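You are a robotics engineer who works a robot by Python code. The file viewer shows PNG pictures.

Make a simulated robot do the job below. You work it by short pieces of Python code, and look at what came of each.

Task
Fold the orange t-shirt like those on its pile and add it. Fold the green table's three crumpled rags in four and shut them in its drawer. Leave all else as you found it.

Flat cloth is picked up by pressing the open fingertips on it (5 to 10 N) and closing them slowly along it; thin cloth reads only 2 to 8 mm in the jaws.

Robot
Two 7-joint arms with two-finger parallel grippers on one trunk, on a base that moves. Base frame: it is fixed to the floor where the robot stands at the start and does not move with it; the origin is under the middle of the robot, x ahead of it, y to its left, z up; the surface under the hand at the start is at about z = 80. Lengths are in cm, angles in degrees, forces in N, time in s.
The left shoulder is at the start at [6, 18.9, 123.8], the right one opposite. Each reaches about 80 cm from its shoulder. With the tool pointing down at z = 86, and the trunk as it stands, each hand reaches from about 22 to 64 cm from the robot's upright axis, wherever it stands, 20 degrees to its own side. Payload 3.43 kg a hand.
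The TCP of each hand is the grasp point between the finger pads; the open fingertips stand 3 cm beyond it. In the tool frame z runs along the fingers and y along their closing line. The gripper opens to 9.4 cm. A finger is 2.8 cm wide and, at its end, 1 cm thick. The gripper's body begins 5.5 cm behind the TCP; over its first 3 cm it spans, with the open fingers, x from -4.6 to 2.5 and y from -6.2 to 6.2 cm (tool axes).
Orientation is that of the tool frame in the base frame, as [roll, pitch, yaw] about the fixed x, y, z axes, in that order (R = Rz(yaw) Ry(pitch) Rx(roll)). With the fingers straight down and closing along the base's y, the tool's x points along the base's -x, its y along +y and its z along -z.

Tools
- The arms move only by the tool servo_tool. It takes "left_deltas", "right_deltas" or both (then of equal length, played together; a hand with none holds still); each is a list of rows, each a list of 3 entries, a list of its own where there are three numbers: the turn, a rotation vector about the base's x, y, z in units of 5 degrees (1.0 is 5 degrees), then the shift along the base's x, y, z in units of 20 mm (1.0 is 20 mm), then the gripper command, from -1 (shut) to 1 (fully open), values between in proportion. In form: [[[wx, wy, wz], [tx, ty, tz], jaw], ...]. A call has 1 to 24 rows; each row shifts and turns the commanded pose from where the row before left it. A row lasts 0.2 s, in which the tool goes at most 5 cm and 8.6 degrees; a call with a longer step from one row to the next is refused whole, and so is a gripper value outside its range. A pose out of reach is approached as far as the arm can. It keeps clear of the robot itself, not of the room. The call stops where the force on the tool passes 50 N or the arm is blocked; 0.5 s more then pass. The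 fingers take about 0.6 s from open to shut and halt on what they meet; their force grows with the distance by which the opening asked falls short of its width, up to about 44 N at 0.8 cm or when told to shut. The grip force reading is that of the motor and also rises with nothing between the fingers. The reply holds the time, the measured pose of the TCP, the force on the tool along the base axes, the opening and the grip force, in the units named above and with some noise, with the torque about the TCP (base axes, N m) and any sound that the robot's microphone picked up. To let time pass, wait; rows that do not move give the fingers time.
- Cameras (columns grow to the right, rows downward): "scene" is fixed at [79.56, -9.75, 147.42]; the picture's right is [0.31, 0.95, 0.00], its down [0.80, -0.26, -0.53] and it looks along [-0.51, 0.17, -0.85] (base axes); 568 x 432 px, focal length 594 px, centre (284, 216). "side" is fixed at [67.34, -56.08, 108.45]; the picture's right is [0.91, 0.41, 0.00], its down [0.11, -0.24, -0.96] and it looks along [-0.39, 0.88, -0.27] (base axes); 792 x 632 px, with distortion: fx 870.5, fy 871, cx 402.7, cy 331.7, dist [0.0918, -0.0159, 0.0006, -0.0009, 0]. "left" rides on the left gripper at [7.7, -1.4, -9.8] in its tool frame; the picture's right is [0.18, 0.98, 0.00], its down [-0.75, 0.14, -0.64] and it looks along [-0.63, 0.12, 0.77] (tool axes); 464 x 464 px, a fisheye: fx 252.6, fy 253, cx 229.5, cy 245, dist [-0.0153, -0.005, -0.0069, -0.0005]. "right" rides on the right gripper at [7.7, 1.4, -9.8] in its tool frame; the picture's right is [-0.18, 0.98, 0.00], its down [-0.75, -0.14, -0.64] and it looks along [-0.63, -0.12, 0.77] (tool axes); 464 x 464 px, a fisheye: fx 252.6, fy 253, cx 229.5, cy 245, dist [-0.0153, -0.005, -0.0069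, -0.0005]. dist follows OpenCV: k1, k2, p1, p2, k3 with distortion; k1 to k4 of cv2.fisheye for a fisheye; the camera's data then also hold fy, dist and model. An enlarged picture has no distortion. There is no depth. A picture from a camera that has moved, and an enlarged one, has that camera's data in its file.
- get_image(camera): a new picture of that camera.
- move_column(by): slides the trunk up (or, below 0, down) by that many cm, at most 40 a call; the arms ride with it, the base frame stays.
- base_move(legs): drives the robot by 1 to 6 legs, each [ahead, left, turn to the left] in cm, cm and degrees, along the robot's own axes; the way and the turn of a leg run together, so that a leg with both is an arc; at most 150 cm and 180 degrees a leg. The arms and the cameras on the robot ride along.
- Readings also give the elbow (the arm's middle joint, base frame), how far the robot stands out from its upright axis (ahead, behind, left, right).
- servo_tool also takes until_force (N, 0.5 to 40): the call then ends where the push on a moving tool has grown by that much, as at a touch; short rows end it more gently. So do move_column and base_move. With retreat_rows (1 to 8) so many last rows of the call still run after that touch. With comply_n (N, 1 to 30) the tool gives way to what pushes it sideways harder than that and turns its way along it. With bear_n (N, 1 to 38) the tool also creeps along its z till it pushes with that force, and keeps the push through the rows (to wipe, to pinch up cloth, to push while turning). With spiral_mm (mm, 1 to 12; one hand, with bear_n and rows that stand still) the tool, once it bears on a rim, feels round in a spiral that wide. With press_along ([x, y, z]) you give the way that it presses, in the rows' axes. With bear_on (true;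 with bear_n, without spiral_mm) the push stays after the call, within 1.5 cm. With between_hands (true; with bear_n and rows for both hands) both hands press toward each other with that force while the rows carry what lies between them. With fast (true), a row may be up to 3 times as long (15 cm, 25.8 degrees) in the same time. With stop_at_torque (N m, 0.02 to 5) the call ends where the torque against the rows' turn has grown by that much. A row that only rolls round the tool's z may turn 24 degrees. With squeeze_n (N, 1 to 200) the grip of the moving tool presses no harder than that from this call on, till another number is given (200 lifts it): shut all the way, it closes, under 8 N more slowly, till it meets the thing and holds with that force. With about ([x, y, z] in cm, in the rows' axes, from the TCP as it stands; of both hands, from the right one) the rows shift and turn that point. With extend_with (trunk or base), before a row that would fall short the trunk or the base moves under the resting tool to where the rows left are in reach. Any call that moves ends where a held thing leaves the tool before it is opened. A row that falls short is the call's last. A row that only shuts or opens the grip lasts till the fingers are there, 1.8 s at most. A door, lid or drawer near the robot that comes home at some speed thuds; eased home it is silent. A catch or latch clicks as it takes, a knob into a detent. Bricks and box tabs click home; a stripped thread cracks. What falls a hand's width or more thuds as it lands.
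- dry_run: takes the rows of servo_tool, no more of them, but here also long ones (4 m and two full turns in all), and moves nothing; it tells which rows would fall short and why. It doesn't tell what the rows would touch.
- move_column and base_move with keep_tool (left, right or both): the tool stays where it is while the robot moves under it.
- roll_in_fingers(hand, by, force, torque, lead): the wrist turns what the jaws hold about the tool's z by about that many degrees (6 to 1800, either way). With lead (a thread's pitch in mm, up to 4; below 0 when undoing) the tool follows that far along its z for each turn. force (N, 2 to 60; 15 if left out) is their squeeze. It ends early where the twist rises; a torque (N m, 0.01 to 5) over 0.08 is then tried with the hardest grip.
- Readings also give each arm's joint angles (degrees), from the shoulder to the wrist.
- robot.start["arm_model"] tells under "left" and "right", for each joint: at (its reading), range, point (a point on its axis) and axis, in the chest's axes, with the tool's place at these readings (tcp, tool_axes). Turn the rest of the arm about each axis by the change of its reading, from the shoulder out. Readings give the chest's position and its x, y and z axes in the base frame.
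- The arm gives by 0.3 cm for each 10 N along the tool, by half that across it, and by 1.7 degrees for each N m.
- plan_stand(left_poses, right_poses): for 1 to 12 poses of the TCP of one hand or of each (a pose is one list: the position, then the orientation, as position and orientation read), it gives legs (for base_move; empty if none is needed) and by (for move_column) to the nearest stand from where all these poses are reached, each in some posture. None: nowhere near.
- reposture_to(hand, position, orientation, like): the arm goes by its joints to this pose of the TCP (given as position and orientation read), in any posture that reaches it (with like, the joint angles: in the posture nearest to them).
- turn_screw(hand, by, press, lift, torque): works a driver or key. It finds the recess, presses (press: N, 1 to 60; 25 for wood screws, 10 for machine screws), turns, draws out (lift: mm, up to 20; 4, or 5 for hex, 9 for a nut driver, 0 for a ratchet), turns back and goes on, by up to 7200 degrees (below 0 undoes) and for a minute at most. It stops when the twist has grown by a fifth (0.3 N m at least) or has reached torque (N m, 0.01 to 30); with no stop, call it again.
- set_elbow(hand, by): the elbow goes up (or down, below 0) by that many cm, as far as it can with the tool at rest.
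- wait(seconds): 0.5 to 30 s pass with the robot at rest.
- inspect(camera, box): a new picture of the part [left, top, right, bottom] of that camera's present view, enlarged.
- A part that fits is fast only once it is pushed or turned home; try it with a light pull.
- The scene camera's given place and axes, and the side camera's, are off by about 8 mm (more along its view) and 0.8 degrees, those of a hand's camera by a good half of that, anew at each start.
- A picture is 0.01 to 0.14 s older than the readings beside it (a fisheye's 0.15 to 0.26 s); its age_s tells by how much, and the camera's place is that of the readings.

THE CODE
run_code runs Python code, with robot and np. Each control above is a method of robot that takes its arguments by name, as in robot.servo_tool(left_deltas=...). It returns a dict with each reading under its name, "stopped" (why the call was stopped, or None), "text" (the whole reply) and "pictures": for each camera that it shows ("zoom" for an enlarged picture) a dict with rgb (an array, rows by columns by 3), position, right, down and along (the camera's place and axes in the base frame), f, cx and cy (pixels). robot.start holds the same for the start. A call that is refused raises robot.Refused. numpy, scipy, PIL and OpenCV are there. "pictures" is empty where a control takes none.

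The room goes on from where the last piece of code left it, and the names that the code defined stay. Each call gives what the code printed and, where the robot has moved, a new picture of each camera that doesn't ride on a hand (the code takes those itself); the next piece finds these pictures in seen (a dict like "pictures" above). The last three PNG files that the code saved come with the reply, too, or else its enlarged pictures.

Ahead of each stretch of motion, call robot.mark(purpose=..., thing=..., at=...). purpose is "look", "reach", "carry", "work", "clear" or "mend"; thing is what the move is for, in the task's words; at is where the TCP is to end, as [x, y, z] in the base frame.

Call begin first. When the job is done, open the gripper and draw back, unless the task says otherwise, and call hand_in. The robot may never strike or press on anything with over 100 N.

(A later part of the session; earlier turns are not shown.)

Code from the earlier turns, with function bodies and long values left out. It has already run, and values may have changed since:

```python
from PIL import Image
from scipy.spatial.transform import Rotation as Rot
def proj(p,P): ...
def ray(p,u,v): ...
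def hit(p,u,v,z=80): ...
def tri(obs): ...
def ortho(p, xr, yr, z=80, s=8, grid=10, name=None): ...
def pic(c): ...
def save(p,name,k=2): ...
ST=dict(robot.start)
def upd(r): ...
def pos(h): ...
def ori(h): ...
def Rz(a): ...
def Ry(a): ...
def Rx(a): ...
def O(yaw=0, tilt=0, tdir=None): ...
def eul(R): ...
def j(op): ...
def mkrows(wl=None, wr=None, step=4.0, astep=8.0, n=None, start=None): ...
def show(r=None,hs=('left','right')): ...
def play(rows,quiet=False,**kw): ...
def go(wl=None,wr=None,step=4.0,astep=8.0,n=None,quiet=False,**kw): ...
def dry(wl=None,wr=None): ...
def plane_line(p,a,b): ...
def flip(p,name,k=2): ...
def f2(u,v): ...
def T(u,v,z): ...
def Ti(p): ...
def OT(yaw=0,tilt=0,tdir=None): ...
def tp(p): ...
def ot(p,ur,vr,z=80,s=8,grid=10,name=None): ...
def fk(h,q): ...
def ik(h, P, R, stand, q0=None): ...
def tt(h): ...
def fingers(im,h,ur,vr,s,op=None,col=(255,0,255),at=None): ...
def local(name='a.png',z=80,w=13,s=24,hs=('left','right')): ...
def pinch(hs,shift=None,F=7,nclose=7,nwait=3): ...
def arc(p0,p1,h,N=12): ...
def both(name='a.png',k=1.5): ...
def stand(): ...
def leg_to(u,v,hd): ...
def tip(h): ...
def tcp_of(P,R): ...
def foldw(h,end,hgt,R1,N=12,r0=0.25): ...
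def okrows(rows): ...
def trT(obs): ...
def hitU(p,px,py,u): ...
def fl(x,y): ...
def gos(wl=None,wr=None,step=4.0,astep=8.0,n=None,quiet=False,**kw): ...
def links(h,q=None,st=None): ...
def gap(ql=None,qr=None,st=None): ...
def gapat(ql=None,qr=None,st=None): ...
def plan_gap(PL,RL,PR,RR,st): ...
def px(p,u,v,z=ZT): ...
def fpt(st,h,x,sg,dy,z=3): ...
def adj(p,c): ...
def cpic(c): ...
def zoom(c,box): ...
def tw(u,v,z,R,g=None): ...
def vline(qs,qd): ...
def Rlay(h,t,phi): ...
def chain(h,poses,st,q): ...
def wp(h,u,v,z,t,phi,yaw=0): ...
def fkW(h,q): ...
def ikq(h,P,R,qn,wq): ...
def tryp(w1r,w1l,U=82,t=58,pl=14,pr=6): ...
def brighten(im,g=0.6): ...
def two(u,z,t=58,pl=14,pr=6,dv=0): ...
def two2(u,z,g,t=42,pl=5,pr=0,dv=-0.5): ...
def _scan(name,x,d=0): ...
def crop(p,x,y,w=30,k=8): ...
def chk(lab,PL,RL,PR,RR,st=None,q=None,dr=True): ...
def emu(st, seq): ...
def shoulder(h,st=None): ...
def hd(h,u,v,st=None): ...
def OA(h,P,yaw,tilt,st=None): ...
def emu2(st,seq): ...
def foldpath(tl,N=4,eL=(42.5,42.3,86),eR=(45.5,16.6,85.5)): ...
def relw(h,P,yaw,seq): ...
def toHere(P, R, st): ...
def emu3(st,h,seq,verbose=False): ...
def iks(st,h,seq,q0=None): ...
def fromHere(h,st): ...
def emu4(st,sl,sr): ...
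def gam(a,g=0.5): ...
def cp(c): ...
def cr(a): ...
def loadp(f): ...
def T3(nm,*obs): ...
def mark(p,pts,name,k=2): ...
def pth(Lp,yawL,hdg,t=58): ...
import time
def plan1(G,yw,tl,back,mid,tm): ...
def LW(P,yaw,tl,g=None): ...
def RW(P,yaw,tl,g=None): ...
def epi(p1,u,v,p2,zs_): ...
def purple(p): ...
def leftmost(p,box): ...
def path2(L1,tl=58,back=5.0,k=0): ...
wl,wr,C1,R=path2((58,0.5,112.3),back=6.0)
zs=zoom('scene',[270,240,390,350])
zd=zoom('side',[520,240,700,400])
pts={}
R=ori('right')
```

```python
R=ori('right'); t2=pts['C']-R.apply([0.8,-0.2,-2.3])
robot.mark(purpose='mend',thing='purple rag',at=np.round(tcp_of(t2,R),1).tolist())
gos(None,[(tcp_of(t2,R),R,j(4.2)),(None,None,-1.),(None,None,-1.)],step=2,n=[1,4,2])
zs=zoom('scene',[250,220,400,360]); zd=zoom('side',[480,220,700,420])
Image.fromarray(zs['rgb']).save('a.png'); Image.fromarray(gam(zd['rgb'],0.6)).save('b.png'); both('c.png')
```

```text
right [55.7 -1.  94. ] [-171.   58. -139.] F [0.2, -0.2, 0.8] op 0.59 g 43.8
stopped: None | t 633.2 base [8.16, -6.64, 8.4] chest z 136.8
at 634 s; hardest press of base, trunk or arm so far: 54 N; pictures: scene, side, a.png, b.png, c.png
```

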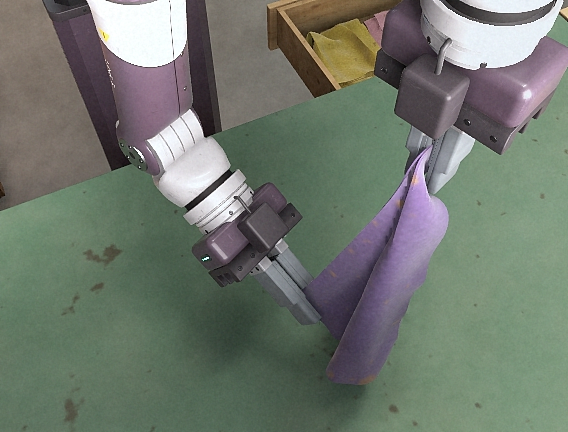

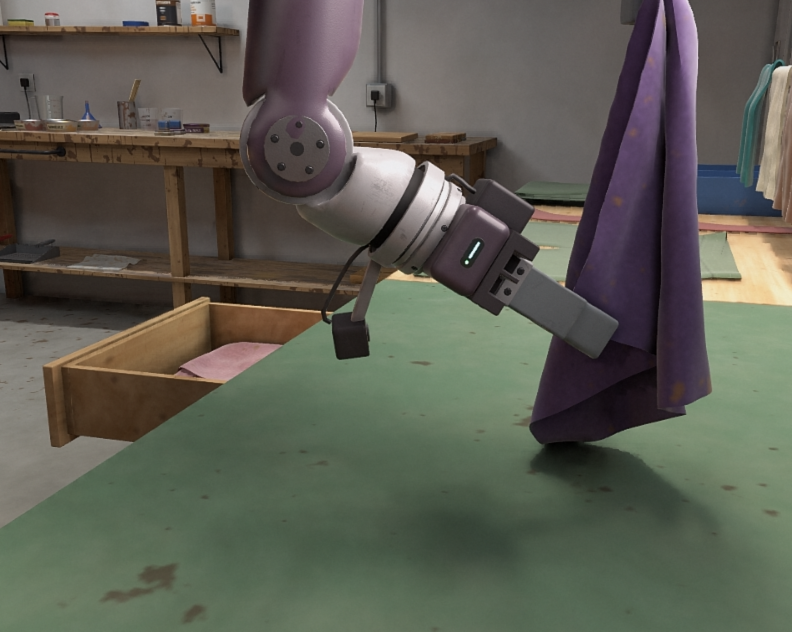

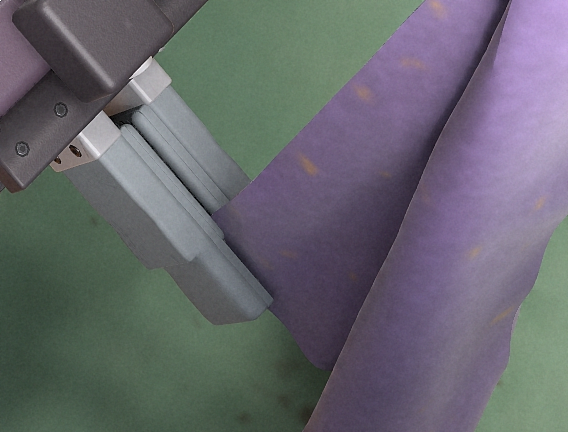

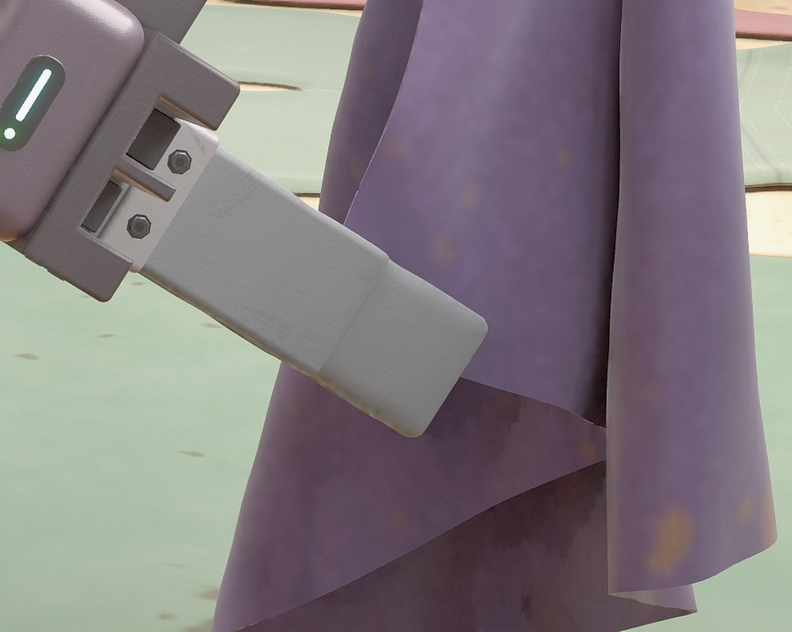

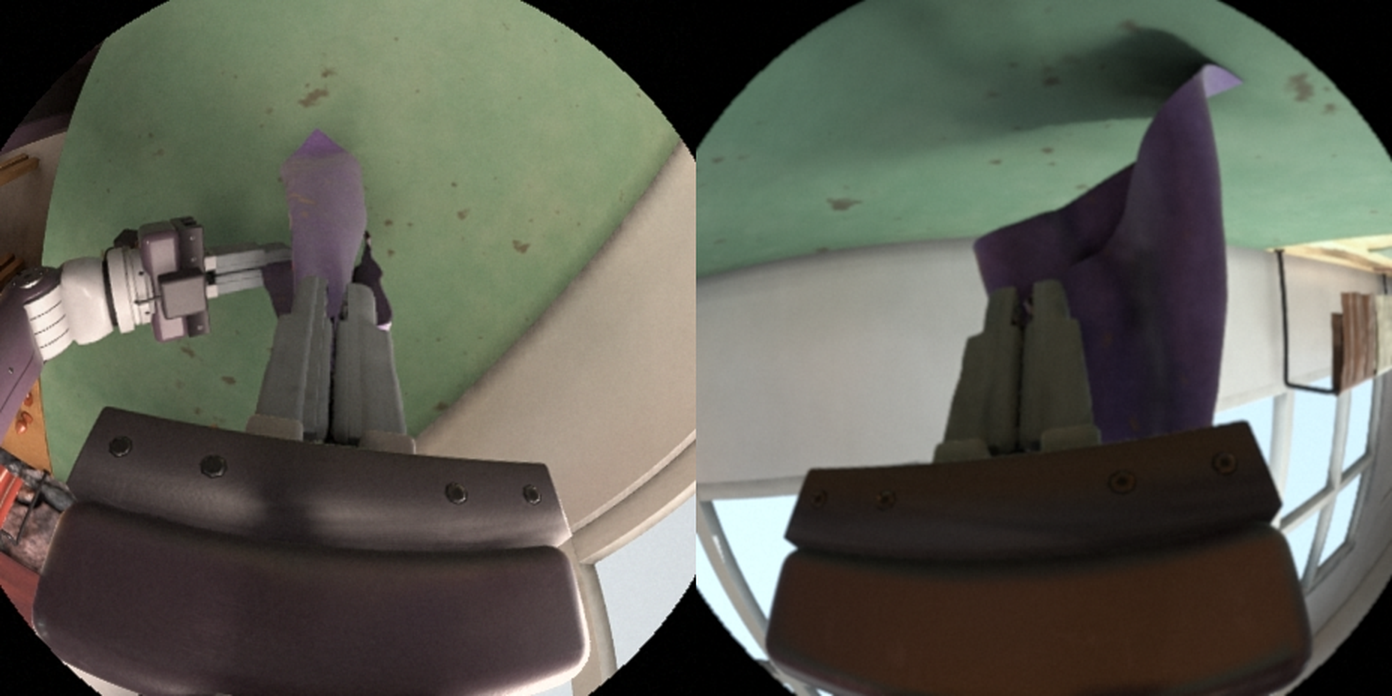

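```python
def dense(h,keys,m):
    # keys: (u,v,z,yaw,tilt[,jaw]); m: rows per leg; the tilt stays in the arm's plane
    out=[]
    for i in range(len(keys)-1):
        a=np.array(keys[i][:5],float); b=np.array(keys[i+1][:5],float); mi=m[i] if hasattr(m,'__len__') else m
        g0=keys[i][5] if len(keys[i])>5 else None; g1=keys[i+1][5] if len(keys[i+1])>5 else None
        for k in range(1,mi+1):
            x=a+(b-a)*k/mi; g=None if g1 is None else (g1 if g0 is None else g0+(g1-g0)*k/mi)
            out.append(tw(*x[:3],OA(h,x[:3],x[3],x[4]),g))
    return out
L=Ti(tip('left')); Rr=Ti(tip('right')); print(L,Rr)
kl=[(*L,-70,0),(54,2,112,-75,0),(49,3.5,111.5,-82,0),(45,5,111,-90,0)]
kr=[(*Rr,28,58),(54,-13,98,45,36),(49,-17.5,105,65,14),(45,-19.8,111.6,90,0)]
wl=dense('left',kl,5); wr=dense('right',kr,5)
robot.mark(purpose='mend',thing='purple rag',at=np.round(wr[-1][0],1).tolist())
gos(wl,wr,step=4,astep=8.4)
print(ST['left_joint angles'],ST['right_joint angles'],gap())
both('c.png')
```

```text
[ 57.89958766   0.51822999 112.22008225] [57.40188399 -7.32414732 92.39838885]
left [ 44.   10.8 114.1] [-180.    0.   98.] F [-1.3, 0.0, -0.8] op 0.59 g 44.4
right [ 47.2 -13.7 114.6] [180.   0. -82.] F [-0.5, 0.1, -0.1] op 0.55 g 44.0
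stopped: None | t 637.5 base [8.16, -6.64, 8.4] chest z 136.79
[-11.7, 1.6, 63.3, 84.8, 0.4, 30.3, -79.5] [-11.0, 24.4, 22.1, 114.7, 0.4, 18.7, -78.8] 24.8
at 638 s; hardest press of base, trunk or arm so far: 54 N; pictures: scene, side, c.png
```

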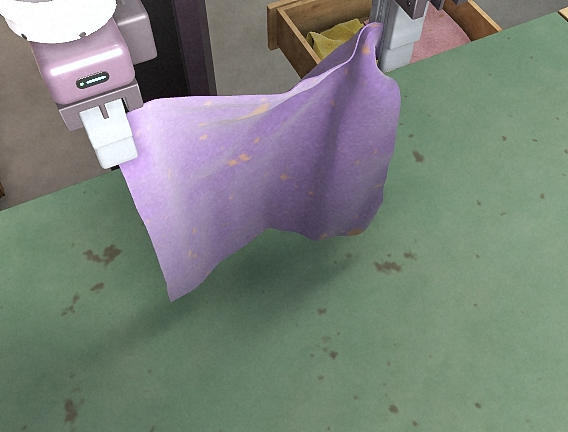

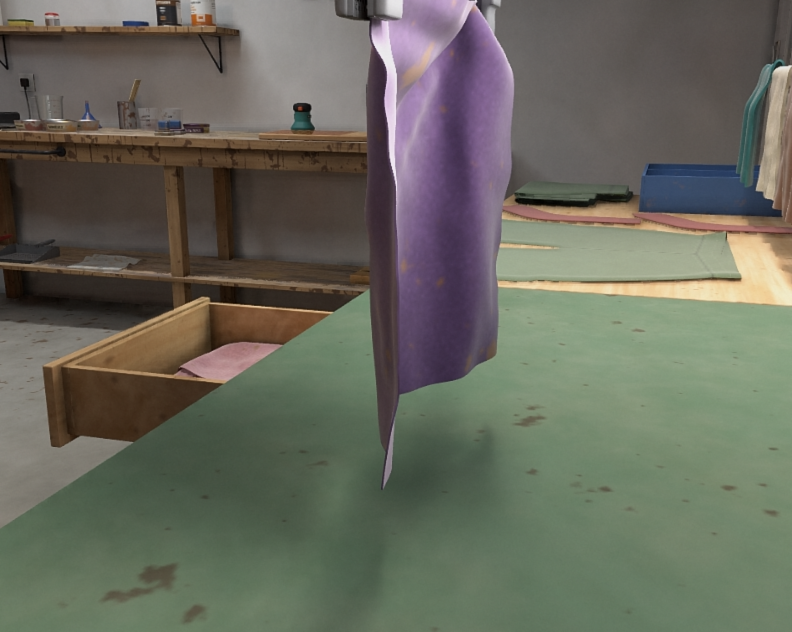

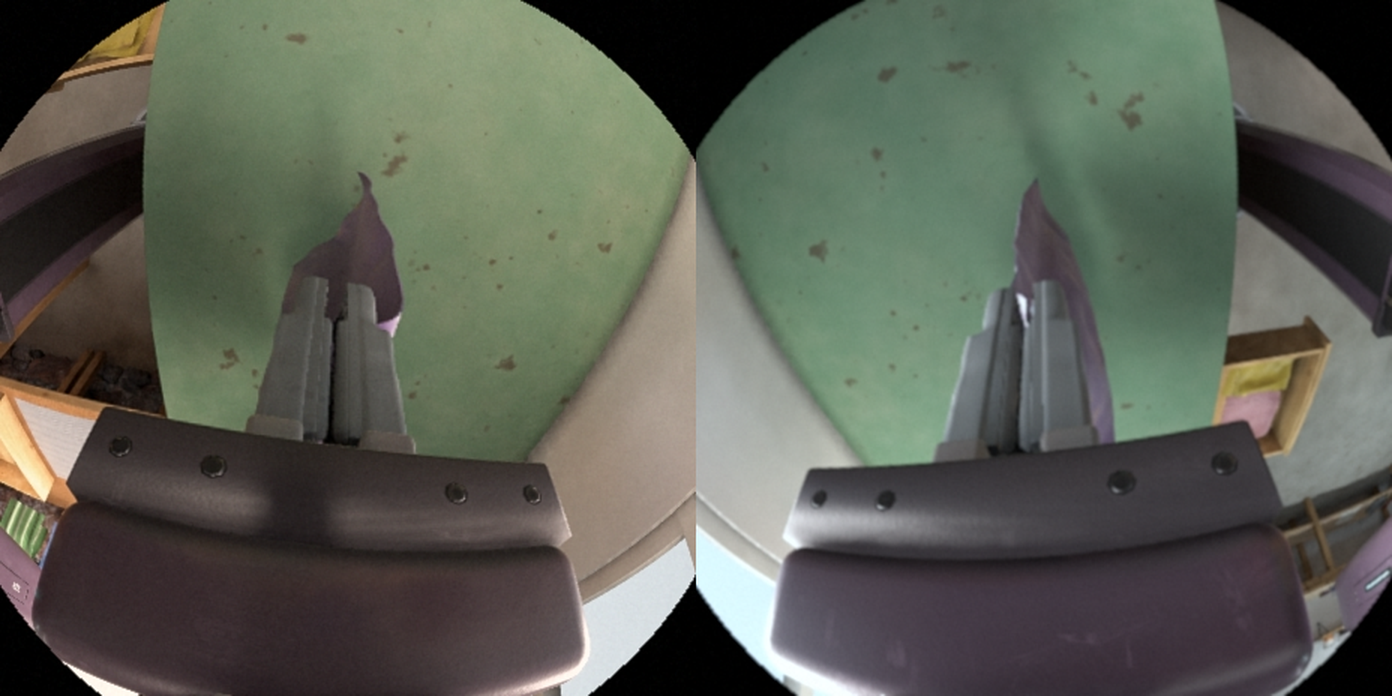

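```python
vl,vr=6.0,-20.0
def seq(h,keys):
    v=vl if h=='left' else vr; yw=-90 if h=='left' else 90
    return [((u,v,z),OT(yw,t,0)) for u,z,t in keys]
keys=[(39,108,0),(47,103,0),(57,96.5,0),(66.5,90.5,0),(61,91.5,8),(54,90,20),(49.5,86,32),(47,82.3,42)]
for cz in (136.8,132,128,124,120):
    st=stand(); st[3]=cz
    print(cz,[ (e,q[5]) for e,q in iks(st,'left',seq('left',keys))])
    print(cz,[ (e,q[5]) for e,q in iks(st,'right',seq('right',keys))])
zs=zoom('scene',[90,0,430,320]); Image.fromarray(zs['rgb']).resize((1136,864),Image.LANCZOS).save('a.png')
```

```text
136.8 [(0.0, 16.0), (0.0, 26.0), (0.0, 27.0), (0.0, 52.0), (1.2, 33.0), (0.0, 4.0), (0.0, -27.0), (0.2, -47.0)]
136.8 [(0.2, 5.0), (0.7, 7.0), (0.5, 21.0), (0.0, 53.0), (0.0, 36.0), (0.0, 4.0), (0.1, 28.0), (0.0, 47.0)]
132 [(0.0, 23.0), (0.0, 16.0), (0.0, 49.0), (0.0, 53.0), (0.0, 25.0), (0.0, -4.0), (0.0, -35.0), (0.0, -55.0)]
132 [(0.2, 14.0), (0.0, 17.0), (0.8, 23.0), (0.0, 52.0), (1.3, 36.0), (0.0, 4.0), (0.1, 28.0), (1.3, 45.0)]
128 [(0.0, 29.0), (0.0, 29.0), (0.0, 36.0), (0.0, 52.0), (0.1, 42.0), (0.0, 4.0), (0.4, 26.0), (0.6, 49.0)]
128 [(0.1, 22.0), (0.0, 21.0), (0.0, 29.0), (0.0, 47.0), (0.0, 23.0), (0.0, 5.0), (0.1, 27.0), (0.1, 50.0)]
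124 [(0.0, 38.0), (0.0, 30.0), (0.0, 36.0), (0.0, 51.0), (0.0, 25.0), (0.0, -9.0), (0.0, -42.0), (0.1, -64.0)]
124 [(0.0, 29.0), (0.0, 30.0), (0.8, 31.0), (0.0, 51.0), (0.0, 27.0), (0.0, 4.0), (0.0, 26.0), (0.1, 49.0)]
120 [(0.0, 42.0), (0.0, 38.0), (0.3, 45.0), (0.1, 53.0), (0.1, 28.0), (0.0, 3.0), (0.0, 20.0), (0.5, 46.0)]
120 [(0.0, 38.0), (0.2, 34.0), (0.4, 35.0), (0.0, 49.0), (0.0, 24.0), (0.0, -11.0), (0.0, -44.0), (0.1, -67.0)]
at 640 s; hardest press of base, trunk or arm so far: 54 N; pictures: a.png
```

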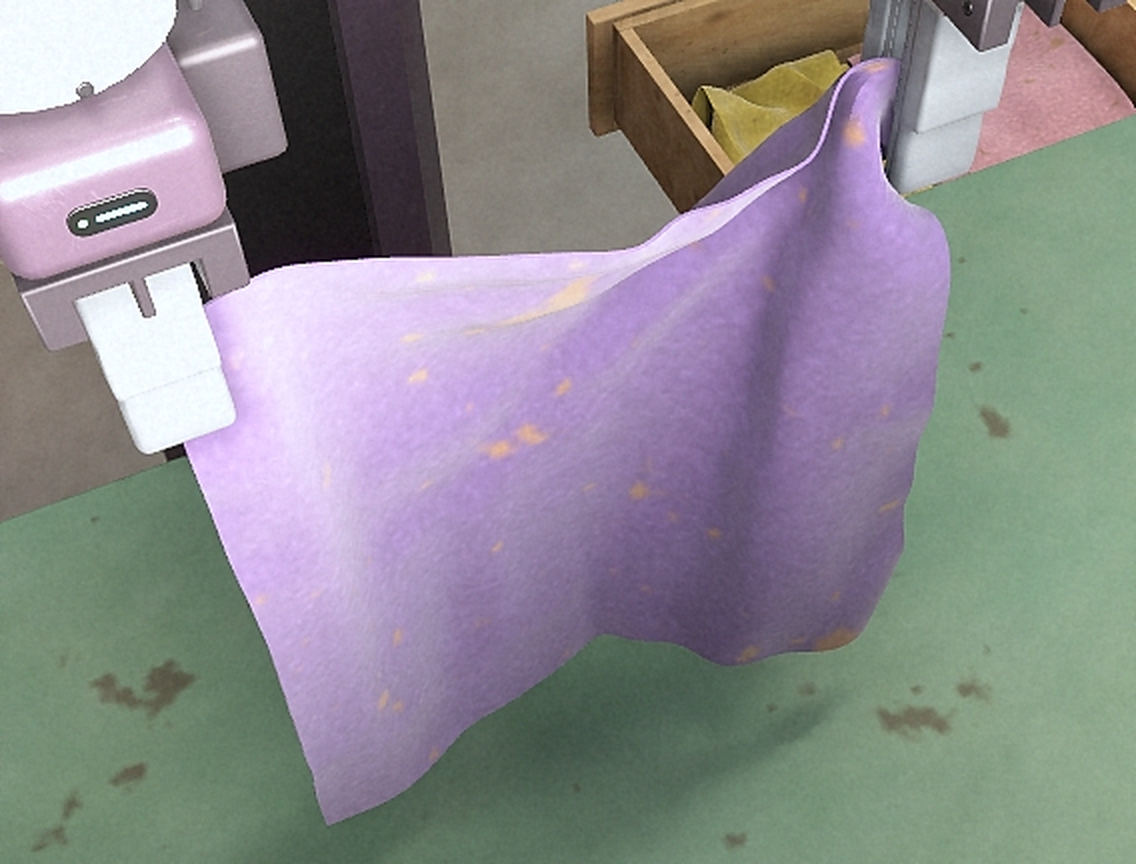

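```python
def OS(h,t,s):
    # forward tilt t, fingers leaning outward by s; jaws' plane holds the v axis
    yw=-90 if h=='left' else 90; sg=1 if h=='left' else -1
    au=T(1,0,0); av=T(0,1,0)
    return Rot.from_rotvec(-av*np.radians(t))*Rot.from_rotvec(au*np.radians(sg*s))*OT(yw)
print(Ti(OS('left',40,20).apply([0,0,1])).round(2),Ti(OS('right',40,10).apply([0,0,1])).round(2))
vl,vr=6.1,-20.1
def side(h): return (vl,-90,0.) if h=='left' else (vr,90,0.6)
def dragw(h,keys,m):
    v,yw,dz=side(h); P=Ti(tip(h))
    return dense(h,[(*P,yw,0)]+[(u,v,z+dz,yw,t) for u,z,t in keys],m)
dk=[(39.5,108.3,0),(43,105.2,0),(50,101,0),(58,96,0),(66,90.3,0)]; dm=[3,2,3,4,4]
wl=dragw('left',dk,dm); wr=dragw('right',dk,dm)
print(okrows(mkrows(wl,wr)))
def foldw(h,uend=47):
    v,yw,dz=side(h); s=20 if h=='left' else 10
    w=dense(h,[(66,v,90.3+dz,yw,0),(60.5,v,91.3+dz,yw,12),(54.5,v,89.8+dz,yw,28),(51.5,v,87.6,yw,37)],[2,3,2])
    w+= [tw(uend+2,v,85,OS(h,41,s/2)),tw(uend,v,82.6,OS(h,45,s))]
    return w
fl=foldw('left'); fr=foldw('right')
print(okrows(mkrows([wl[2],wl[7],wl[-1]]+fl,[wr[2],wr[7],wr[-1]]+fr,40,40)))
q=[None,None]
for a,b in list(zip(wl,wr))[::5]+list(zip(fl,fr))[1::2]+[(fl[-1],fr[-1])]: chk('',Ti(a[0]+a[1].apply([0,0,3])),a[1],Ti(b[0]+b[1].apply([0,0,3])),b[1],q=q)
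```

```text
[ 0.6   0.34 -0.72] [ 0.63 -0.17 -0.75]
True
True
 0.0 [-12.   1.  63.  90.   0.  26. -79.] 0.0 [-12.  23.  25. 117.   0.  15. -78.] 24.9
 0.0 [-10.  15.  65.  79.   0.  20. -81.] 0.0 [-10.  36.  27. 108.   0.   9. -79.] 26.3
 0.0 [ -8.  68.   3.  89.   0.  21. -83.] 1.0 [ -8.  56.  22.  82.  -1.  18. -80.] 25.9
 0.0 [ -6.  95.  10.  24.   0.  51. -84.] 0.0 [ -6.  90.  18.  22.  -0.  50. -83.] 26.7
 0.0 [ -7.  64.  35.  57.   0.  11. -84.] 0.0 [ -7.  59.  43.  53.  -0.  12. -82.] 26.1
 0.0 [ -8.  60.  41.  73.  -0. -16. -83.] 0.0 [ -8.  55.  49.  69.   0. -15. -82.] 26.0
 0.0 [ -8.  63.  45.  80.  -0. -40. -83.] 0.0 [ -8.  59.  51.  76.   0. -39. -81.] 27.0
 0.0 [-25.  79.  39.  80.  30. -57. -88.] 0.0 [-22.  73.  53.  71.  24. -56. -86.] 15.7
 0.0 [-36.  90.  35.  72.  52. -57. -92.] 0.0 [-30.  82.  51.  64.  36. -59. -86.] 8.6
at 641 s; hardest press of base, trunk or arm so far: 54 N; pictures: scene, side
```

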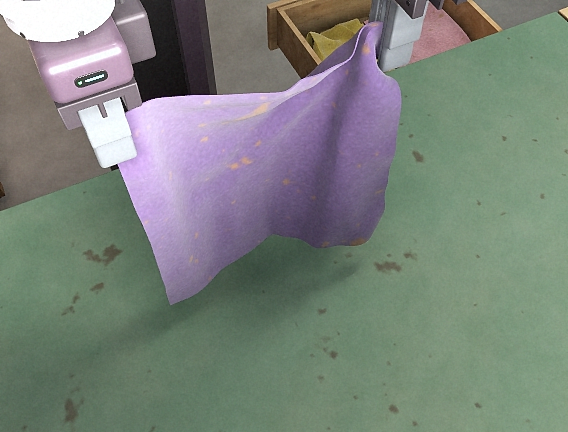

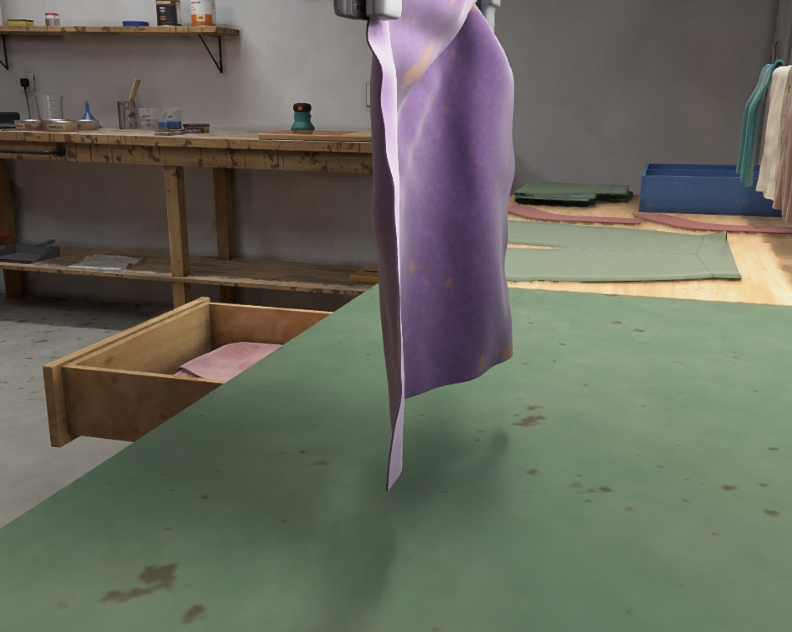

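```python
robot.mark(purpose='work',thing='purple rag',at=np.round(wr[-1][0],1).tolist())
gos(wl,wr)
print(ST['left_joint angles'],ST['right_joint angles'],gap())
p=cp('scene'); ot(p,(30,75),(-32,16),z=80.3,s=18,grid=5,name='a.png'); both('c.png')
```

```text
left [64.7 14.6 93.3] [-180.   -0.   98.] F [-0.6, -0.1, -0.6] op 0.59 g 43.2
right [ 68.1 -11.4  93.9] [-180.    0.  -82.] F [-0.3, 0.1, -0.2] op 0.55 g 44.4
stopped: None | t 645.4 base [8.16, -6.64, 8.4] chest z 136.8
[-6.5, 93.2, 15.3, 18.9, -0.1, 52.6, -84.4] [-5.9, 92.6, 2.2, 40.4, 0.2, 44.6, -83.4] 26.3
at 646 s; hardest press of base, trunk or arm so far: 54 N; pictures: scene, side, a.png, c.png
```

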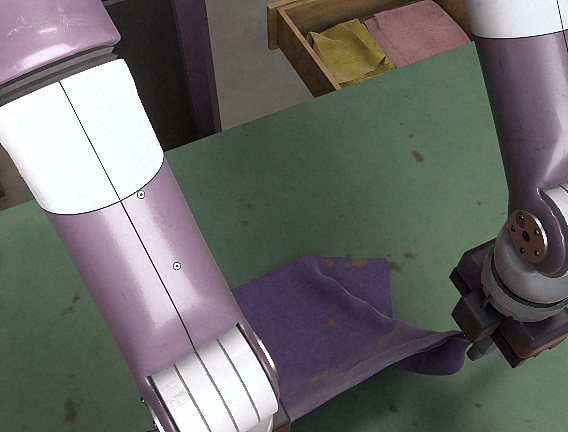

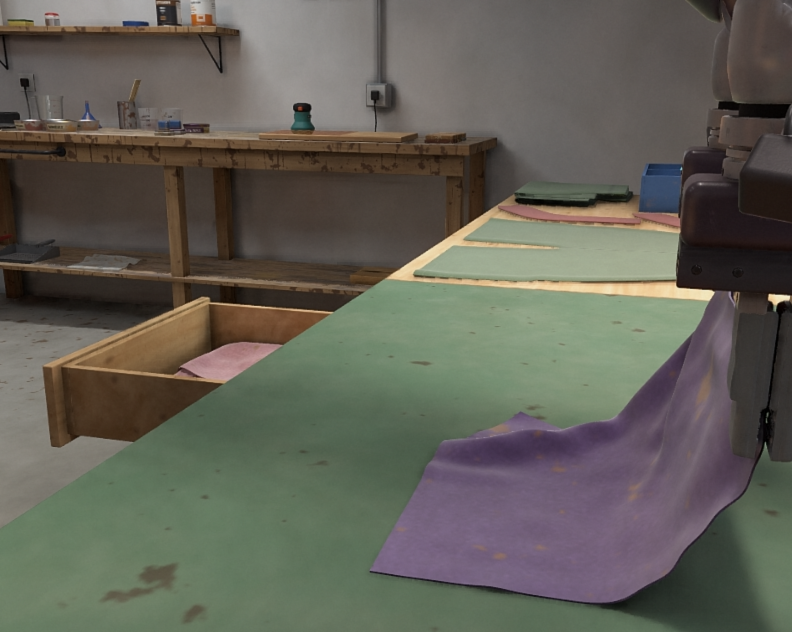

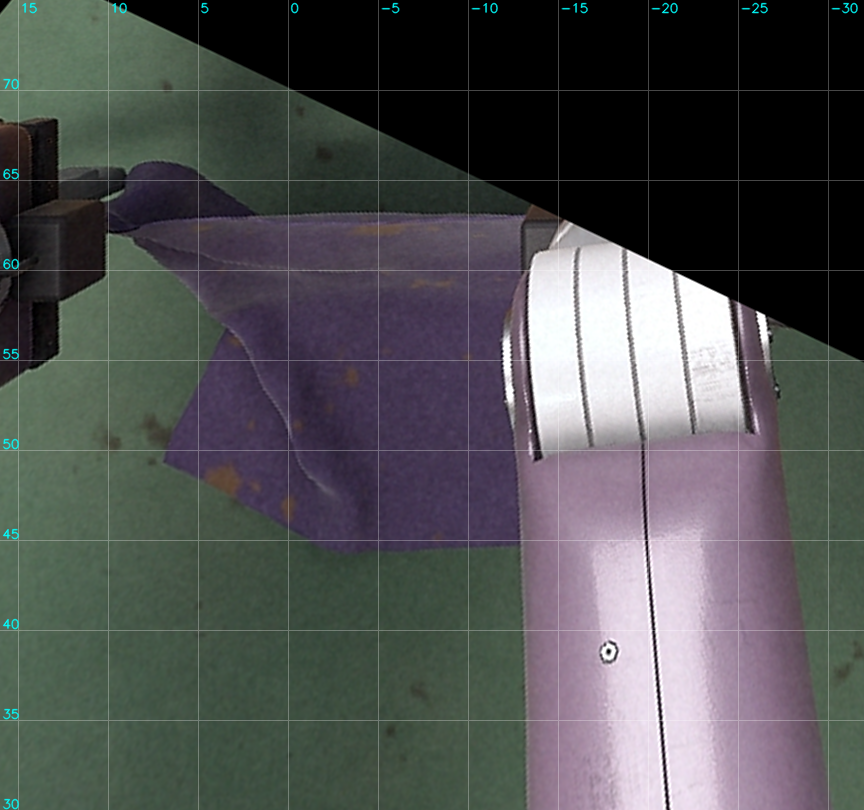

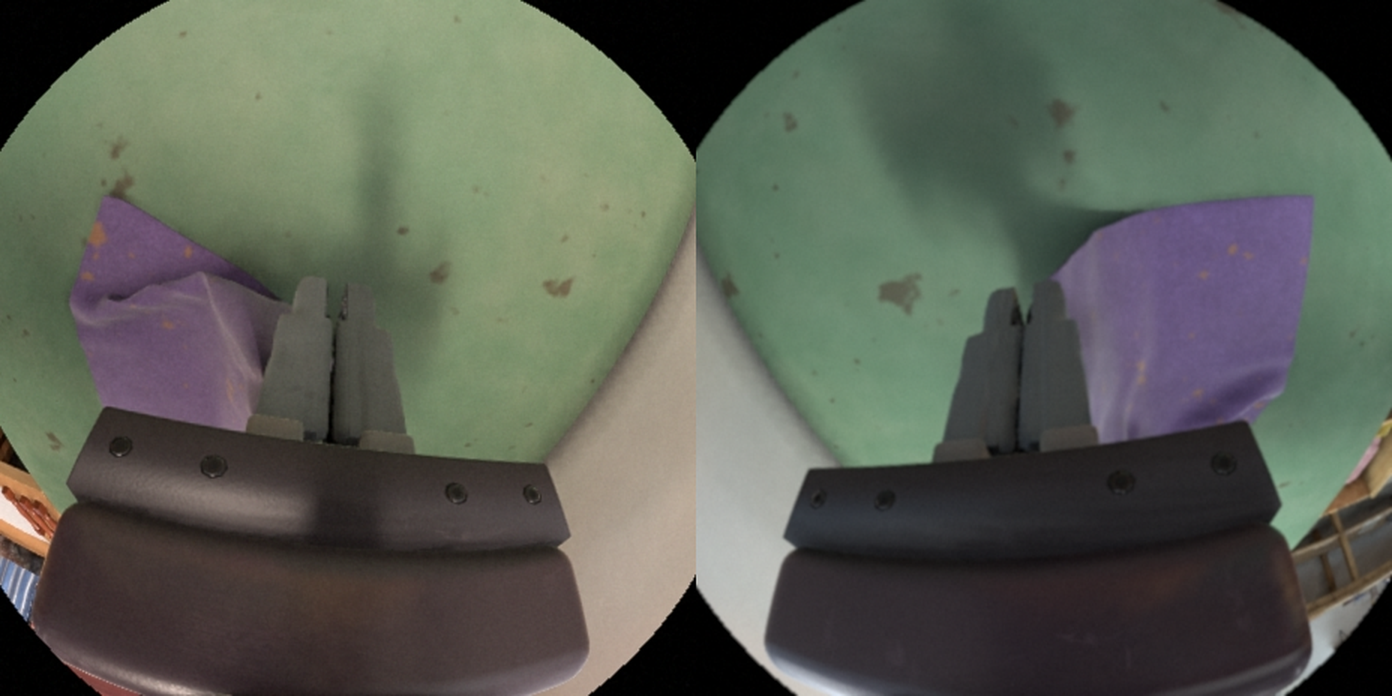

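```python
def SW(h,u,z,t,s,g=None,dv=0):
    # keep the gripped corner (2 cm up the fingers) on its line while the tool leans
    R=OS(h,t,s); v=(vl if h=='left' else vr)+dv; P=T(u,v,z)+R.apply([0,0,2.0])
    return (tcp_of(P,R),R,g)
def tryp(keys,sr=-4):
    q=[None,None]; wl=[];wr=[]
    for u,z,t,s in keys:
        a=SW('left',u,z,t,s); b=SW('right',u,z,t,sr if t>10 else 0); wl.append(a); wr.append(b)
        chk(str((u,z,t,s)),Ti(a[0]+a[1].apply([0,0,3])),a[1],Ti(b[0]+b[1].apply([0,0,3])),b[1],q=q)
    print(okrows(mkrows(wl,wr,40,40))); return wl,wr
_=tryp([(60,100,0,10),(52,108,0,22),(42,111.5,0,30),(45,107.5,0,30),(55,100,0,30),(64,93,5,30),(60,93.5,10,30),(54,92,15,30),(49,88,20,30),(46,84.5,25,30)])
```

```text
(60, 100, 0, 10) 0.2 [-12.  65.  20.  62. -16.  37. -66.] 0.0 [ -7.  72.  -1.  80.  -0.  28. -82.] 22.0
(52, 108, 0, 22) 0.0 [-20.  49.  14.  94. -37.  36. -39.] 0.0 [ -8.  54.  -5. 112.   0.  19. -81.] 18.1
(42, 111.5, 0, 30) 0.0 [-29.  33.  25. 110. -46.  38. -19.] 0.0 [-12.  32.  12. 127.  -0.   8. -77.] 15.6
(45, 107.5, 0, 30) 0.0 [-27.  43.  24. 101. -48.  37. -19.] 0.0 [-10.  42.  12. 119.   0.   7. -79.] 15.9
(55, 100, 0, 30) 0.0 [-22.  64.  21.  69. -41.  45. -35.] 0.0 [ -8.  64.   7.  91.  -0.  18. -81.] 14.9
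(64, 93, 5, 30) 0.3 [-19. 103. -12.  48. -38.  53. -44.] 0.4 [ -7.  83.   5.  61.  -2.  25. -81.] 15.0
(60, 93.5, 10, 30) 1.4 [-21.  96. -10.  63. -46.  47. -30.] 0.0 [ -8.  71.  17.  72.  -8.  10. -73.] 14.3
(54, 92, 15, 30) 0.0 [-25.  82.   7.  81. -76.  34.  10.] 0.0 [ -7.  66.  25.  85.  -9. -12. -73.] 16.4
(49, 88, 20, 30) 0.0 [-29.  85.  12.  84. -95.  36.  39.] 0.0 [ -9.  64.  46.  76.  -1. -26. -80.] 16.3
(46, 84.5, 25, 30) 0.0 [ -33.   95.    7.   86. -105.   40.   56.] 0.0 [-11.  71.  50.  72.   2. -38. -81.] 14.6
True
at 649 s; hardest press of base, trunk or arm so far: 54 N; pictures: scene, side
```

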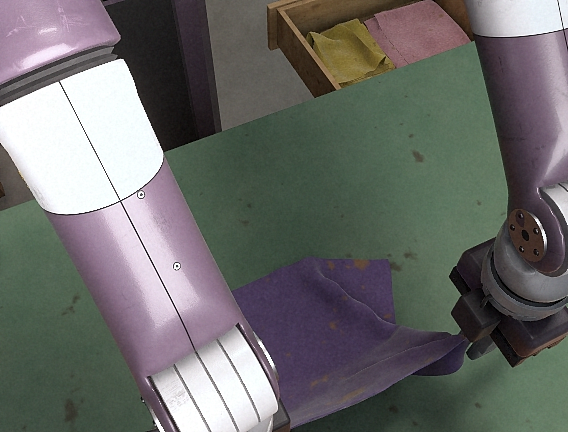

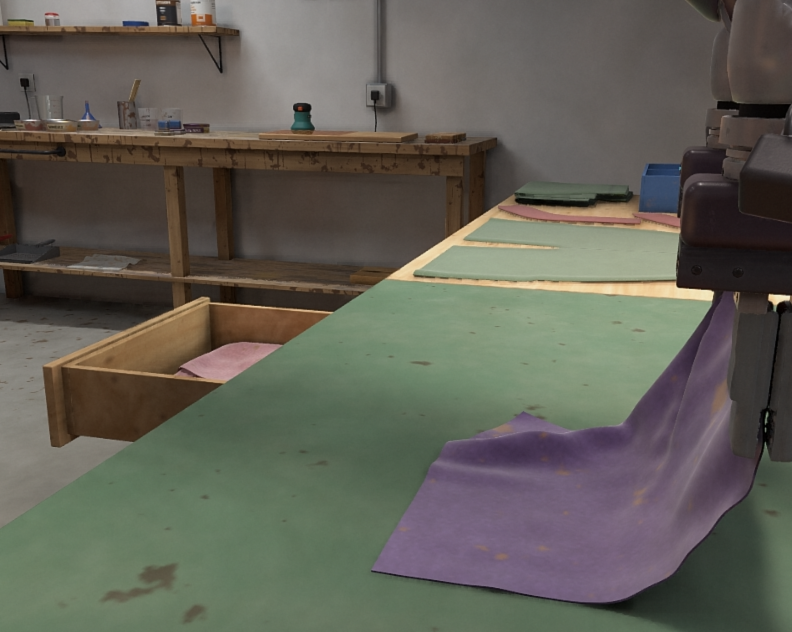

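```python
keys=[(60,101,0,10,0.2),(51,109,0,22,0.5),(41,111,0,31,0.7)]
wl=[SW('left',u,z,t,s,None,dv) for u,z,t,s,dv in keys]; wr=[SW('right',u,z,t,0) for u,z,t,s,dv in keys]
robot.mark(purpose='mend',thing='purple rag',at=np.round(wr[-1][0],1).tolist())
gos(wl,wr,step=2.8)
print(ST['left_joint angles'],ST['right_joint angles'],gap())
both('c.png')
```

```text
left [ 39.7  11.5 112. ] [180. -31.  98.] F [3.3, 2.9, 0.8] op 0.59 g 44.5
right [ 43.2 -14.6 112. ] [-180.    0.  -82.] F [-0.2, 0.2, -0.2] op 0.59 g 44.3
stopped: None | t 652.7 base [8.16, -6.64, 8.4] chest z 136.81
[-29.7, 6.4, 70.2, 79.4, -38.0, 46.8, -29.2] [-12.1, 21.0, 31.0, 118.3, 0.8, 9.6, -77.9] 15.9
at 653 s; hardest press of base, trunk or arm so far: 54 N; pictures: scene, side, c.png
```

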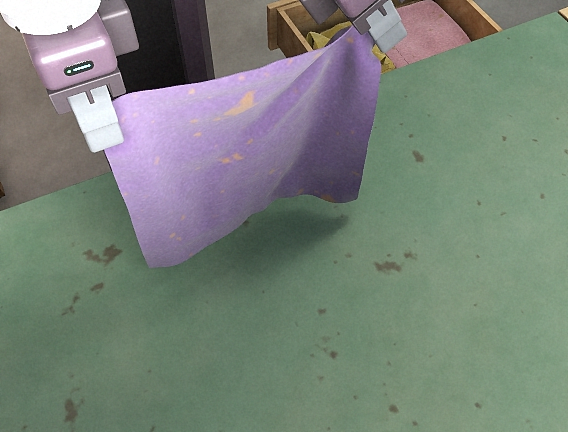

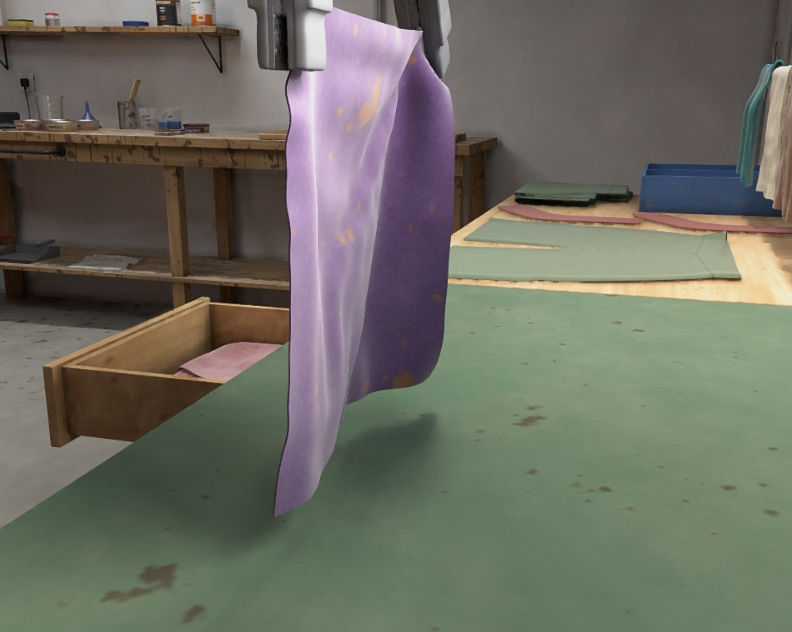

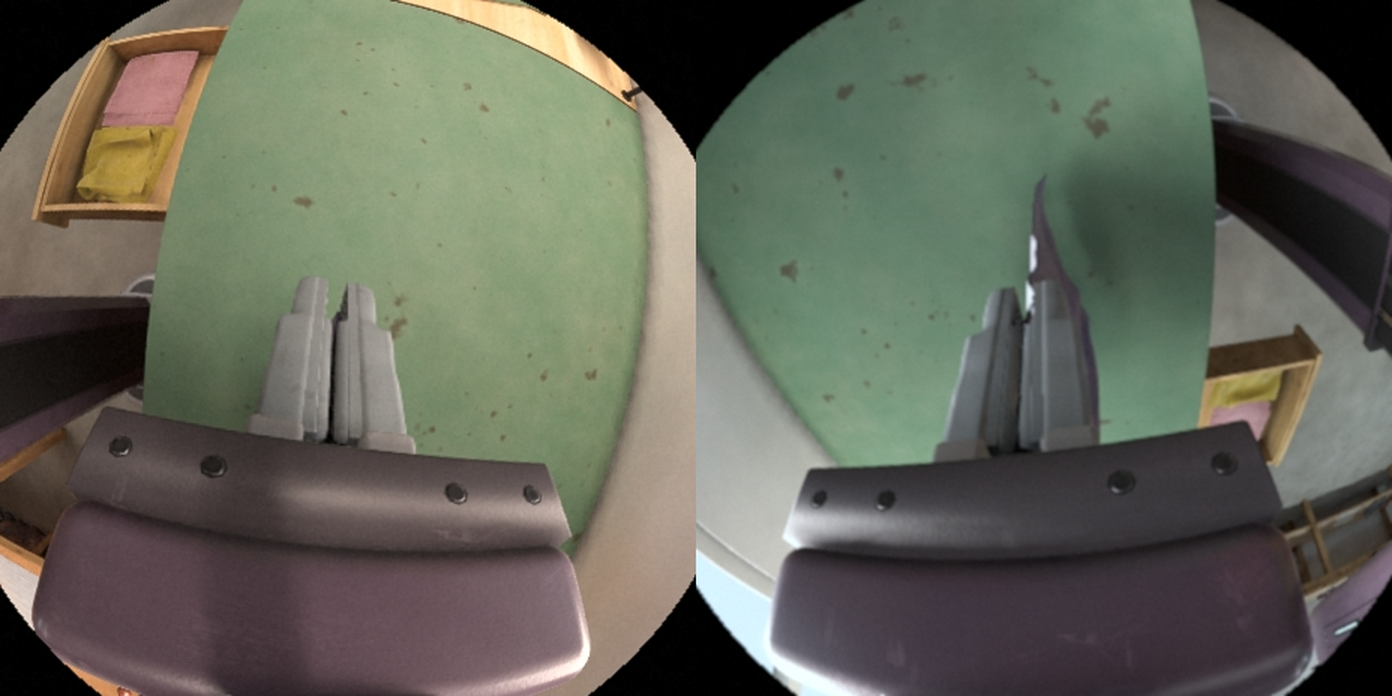

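```python
zs=zoom('scene',[70,0,430,290]); zd=zoom('side',[200,0,560,540])
Image.fromarray(zs['rgb']).resize((1136,864),Image.LANCZOS).save('a.png'); Image.fromarray(gam(zd['rgb'],0.7)).resize((1188,948),Image.LANCZOS).save('b.png')
zt=zoom('scene',[310,0,420,85]); Image.fromarray(zt['rgb']).resize((1136,864),Image.LANCZOS).save('c.png')
```

```text
at 657 s; hardest press of base, trunk or arm so far: 54 N; pictures: a.png, b.png, c.png
```

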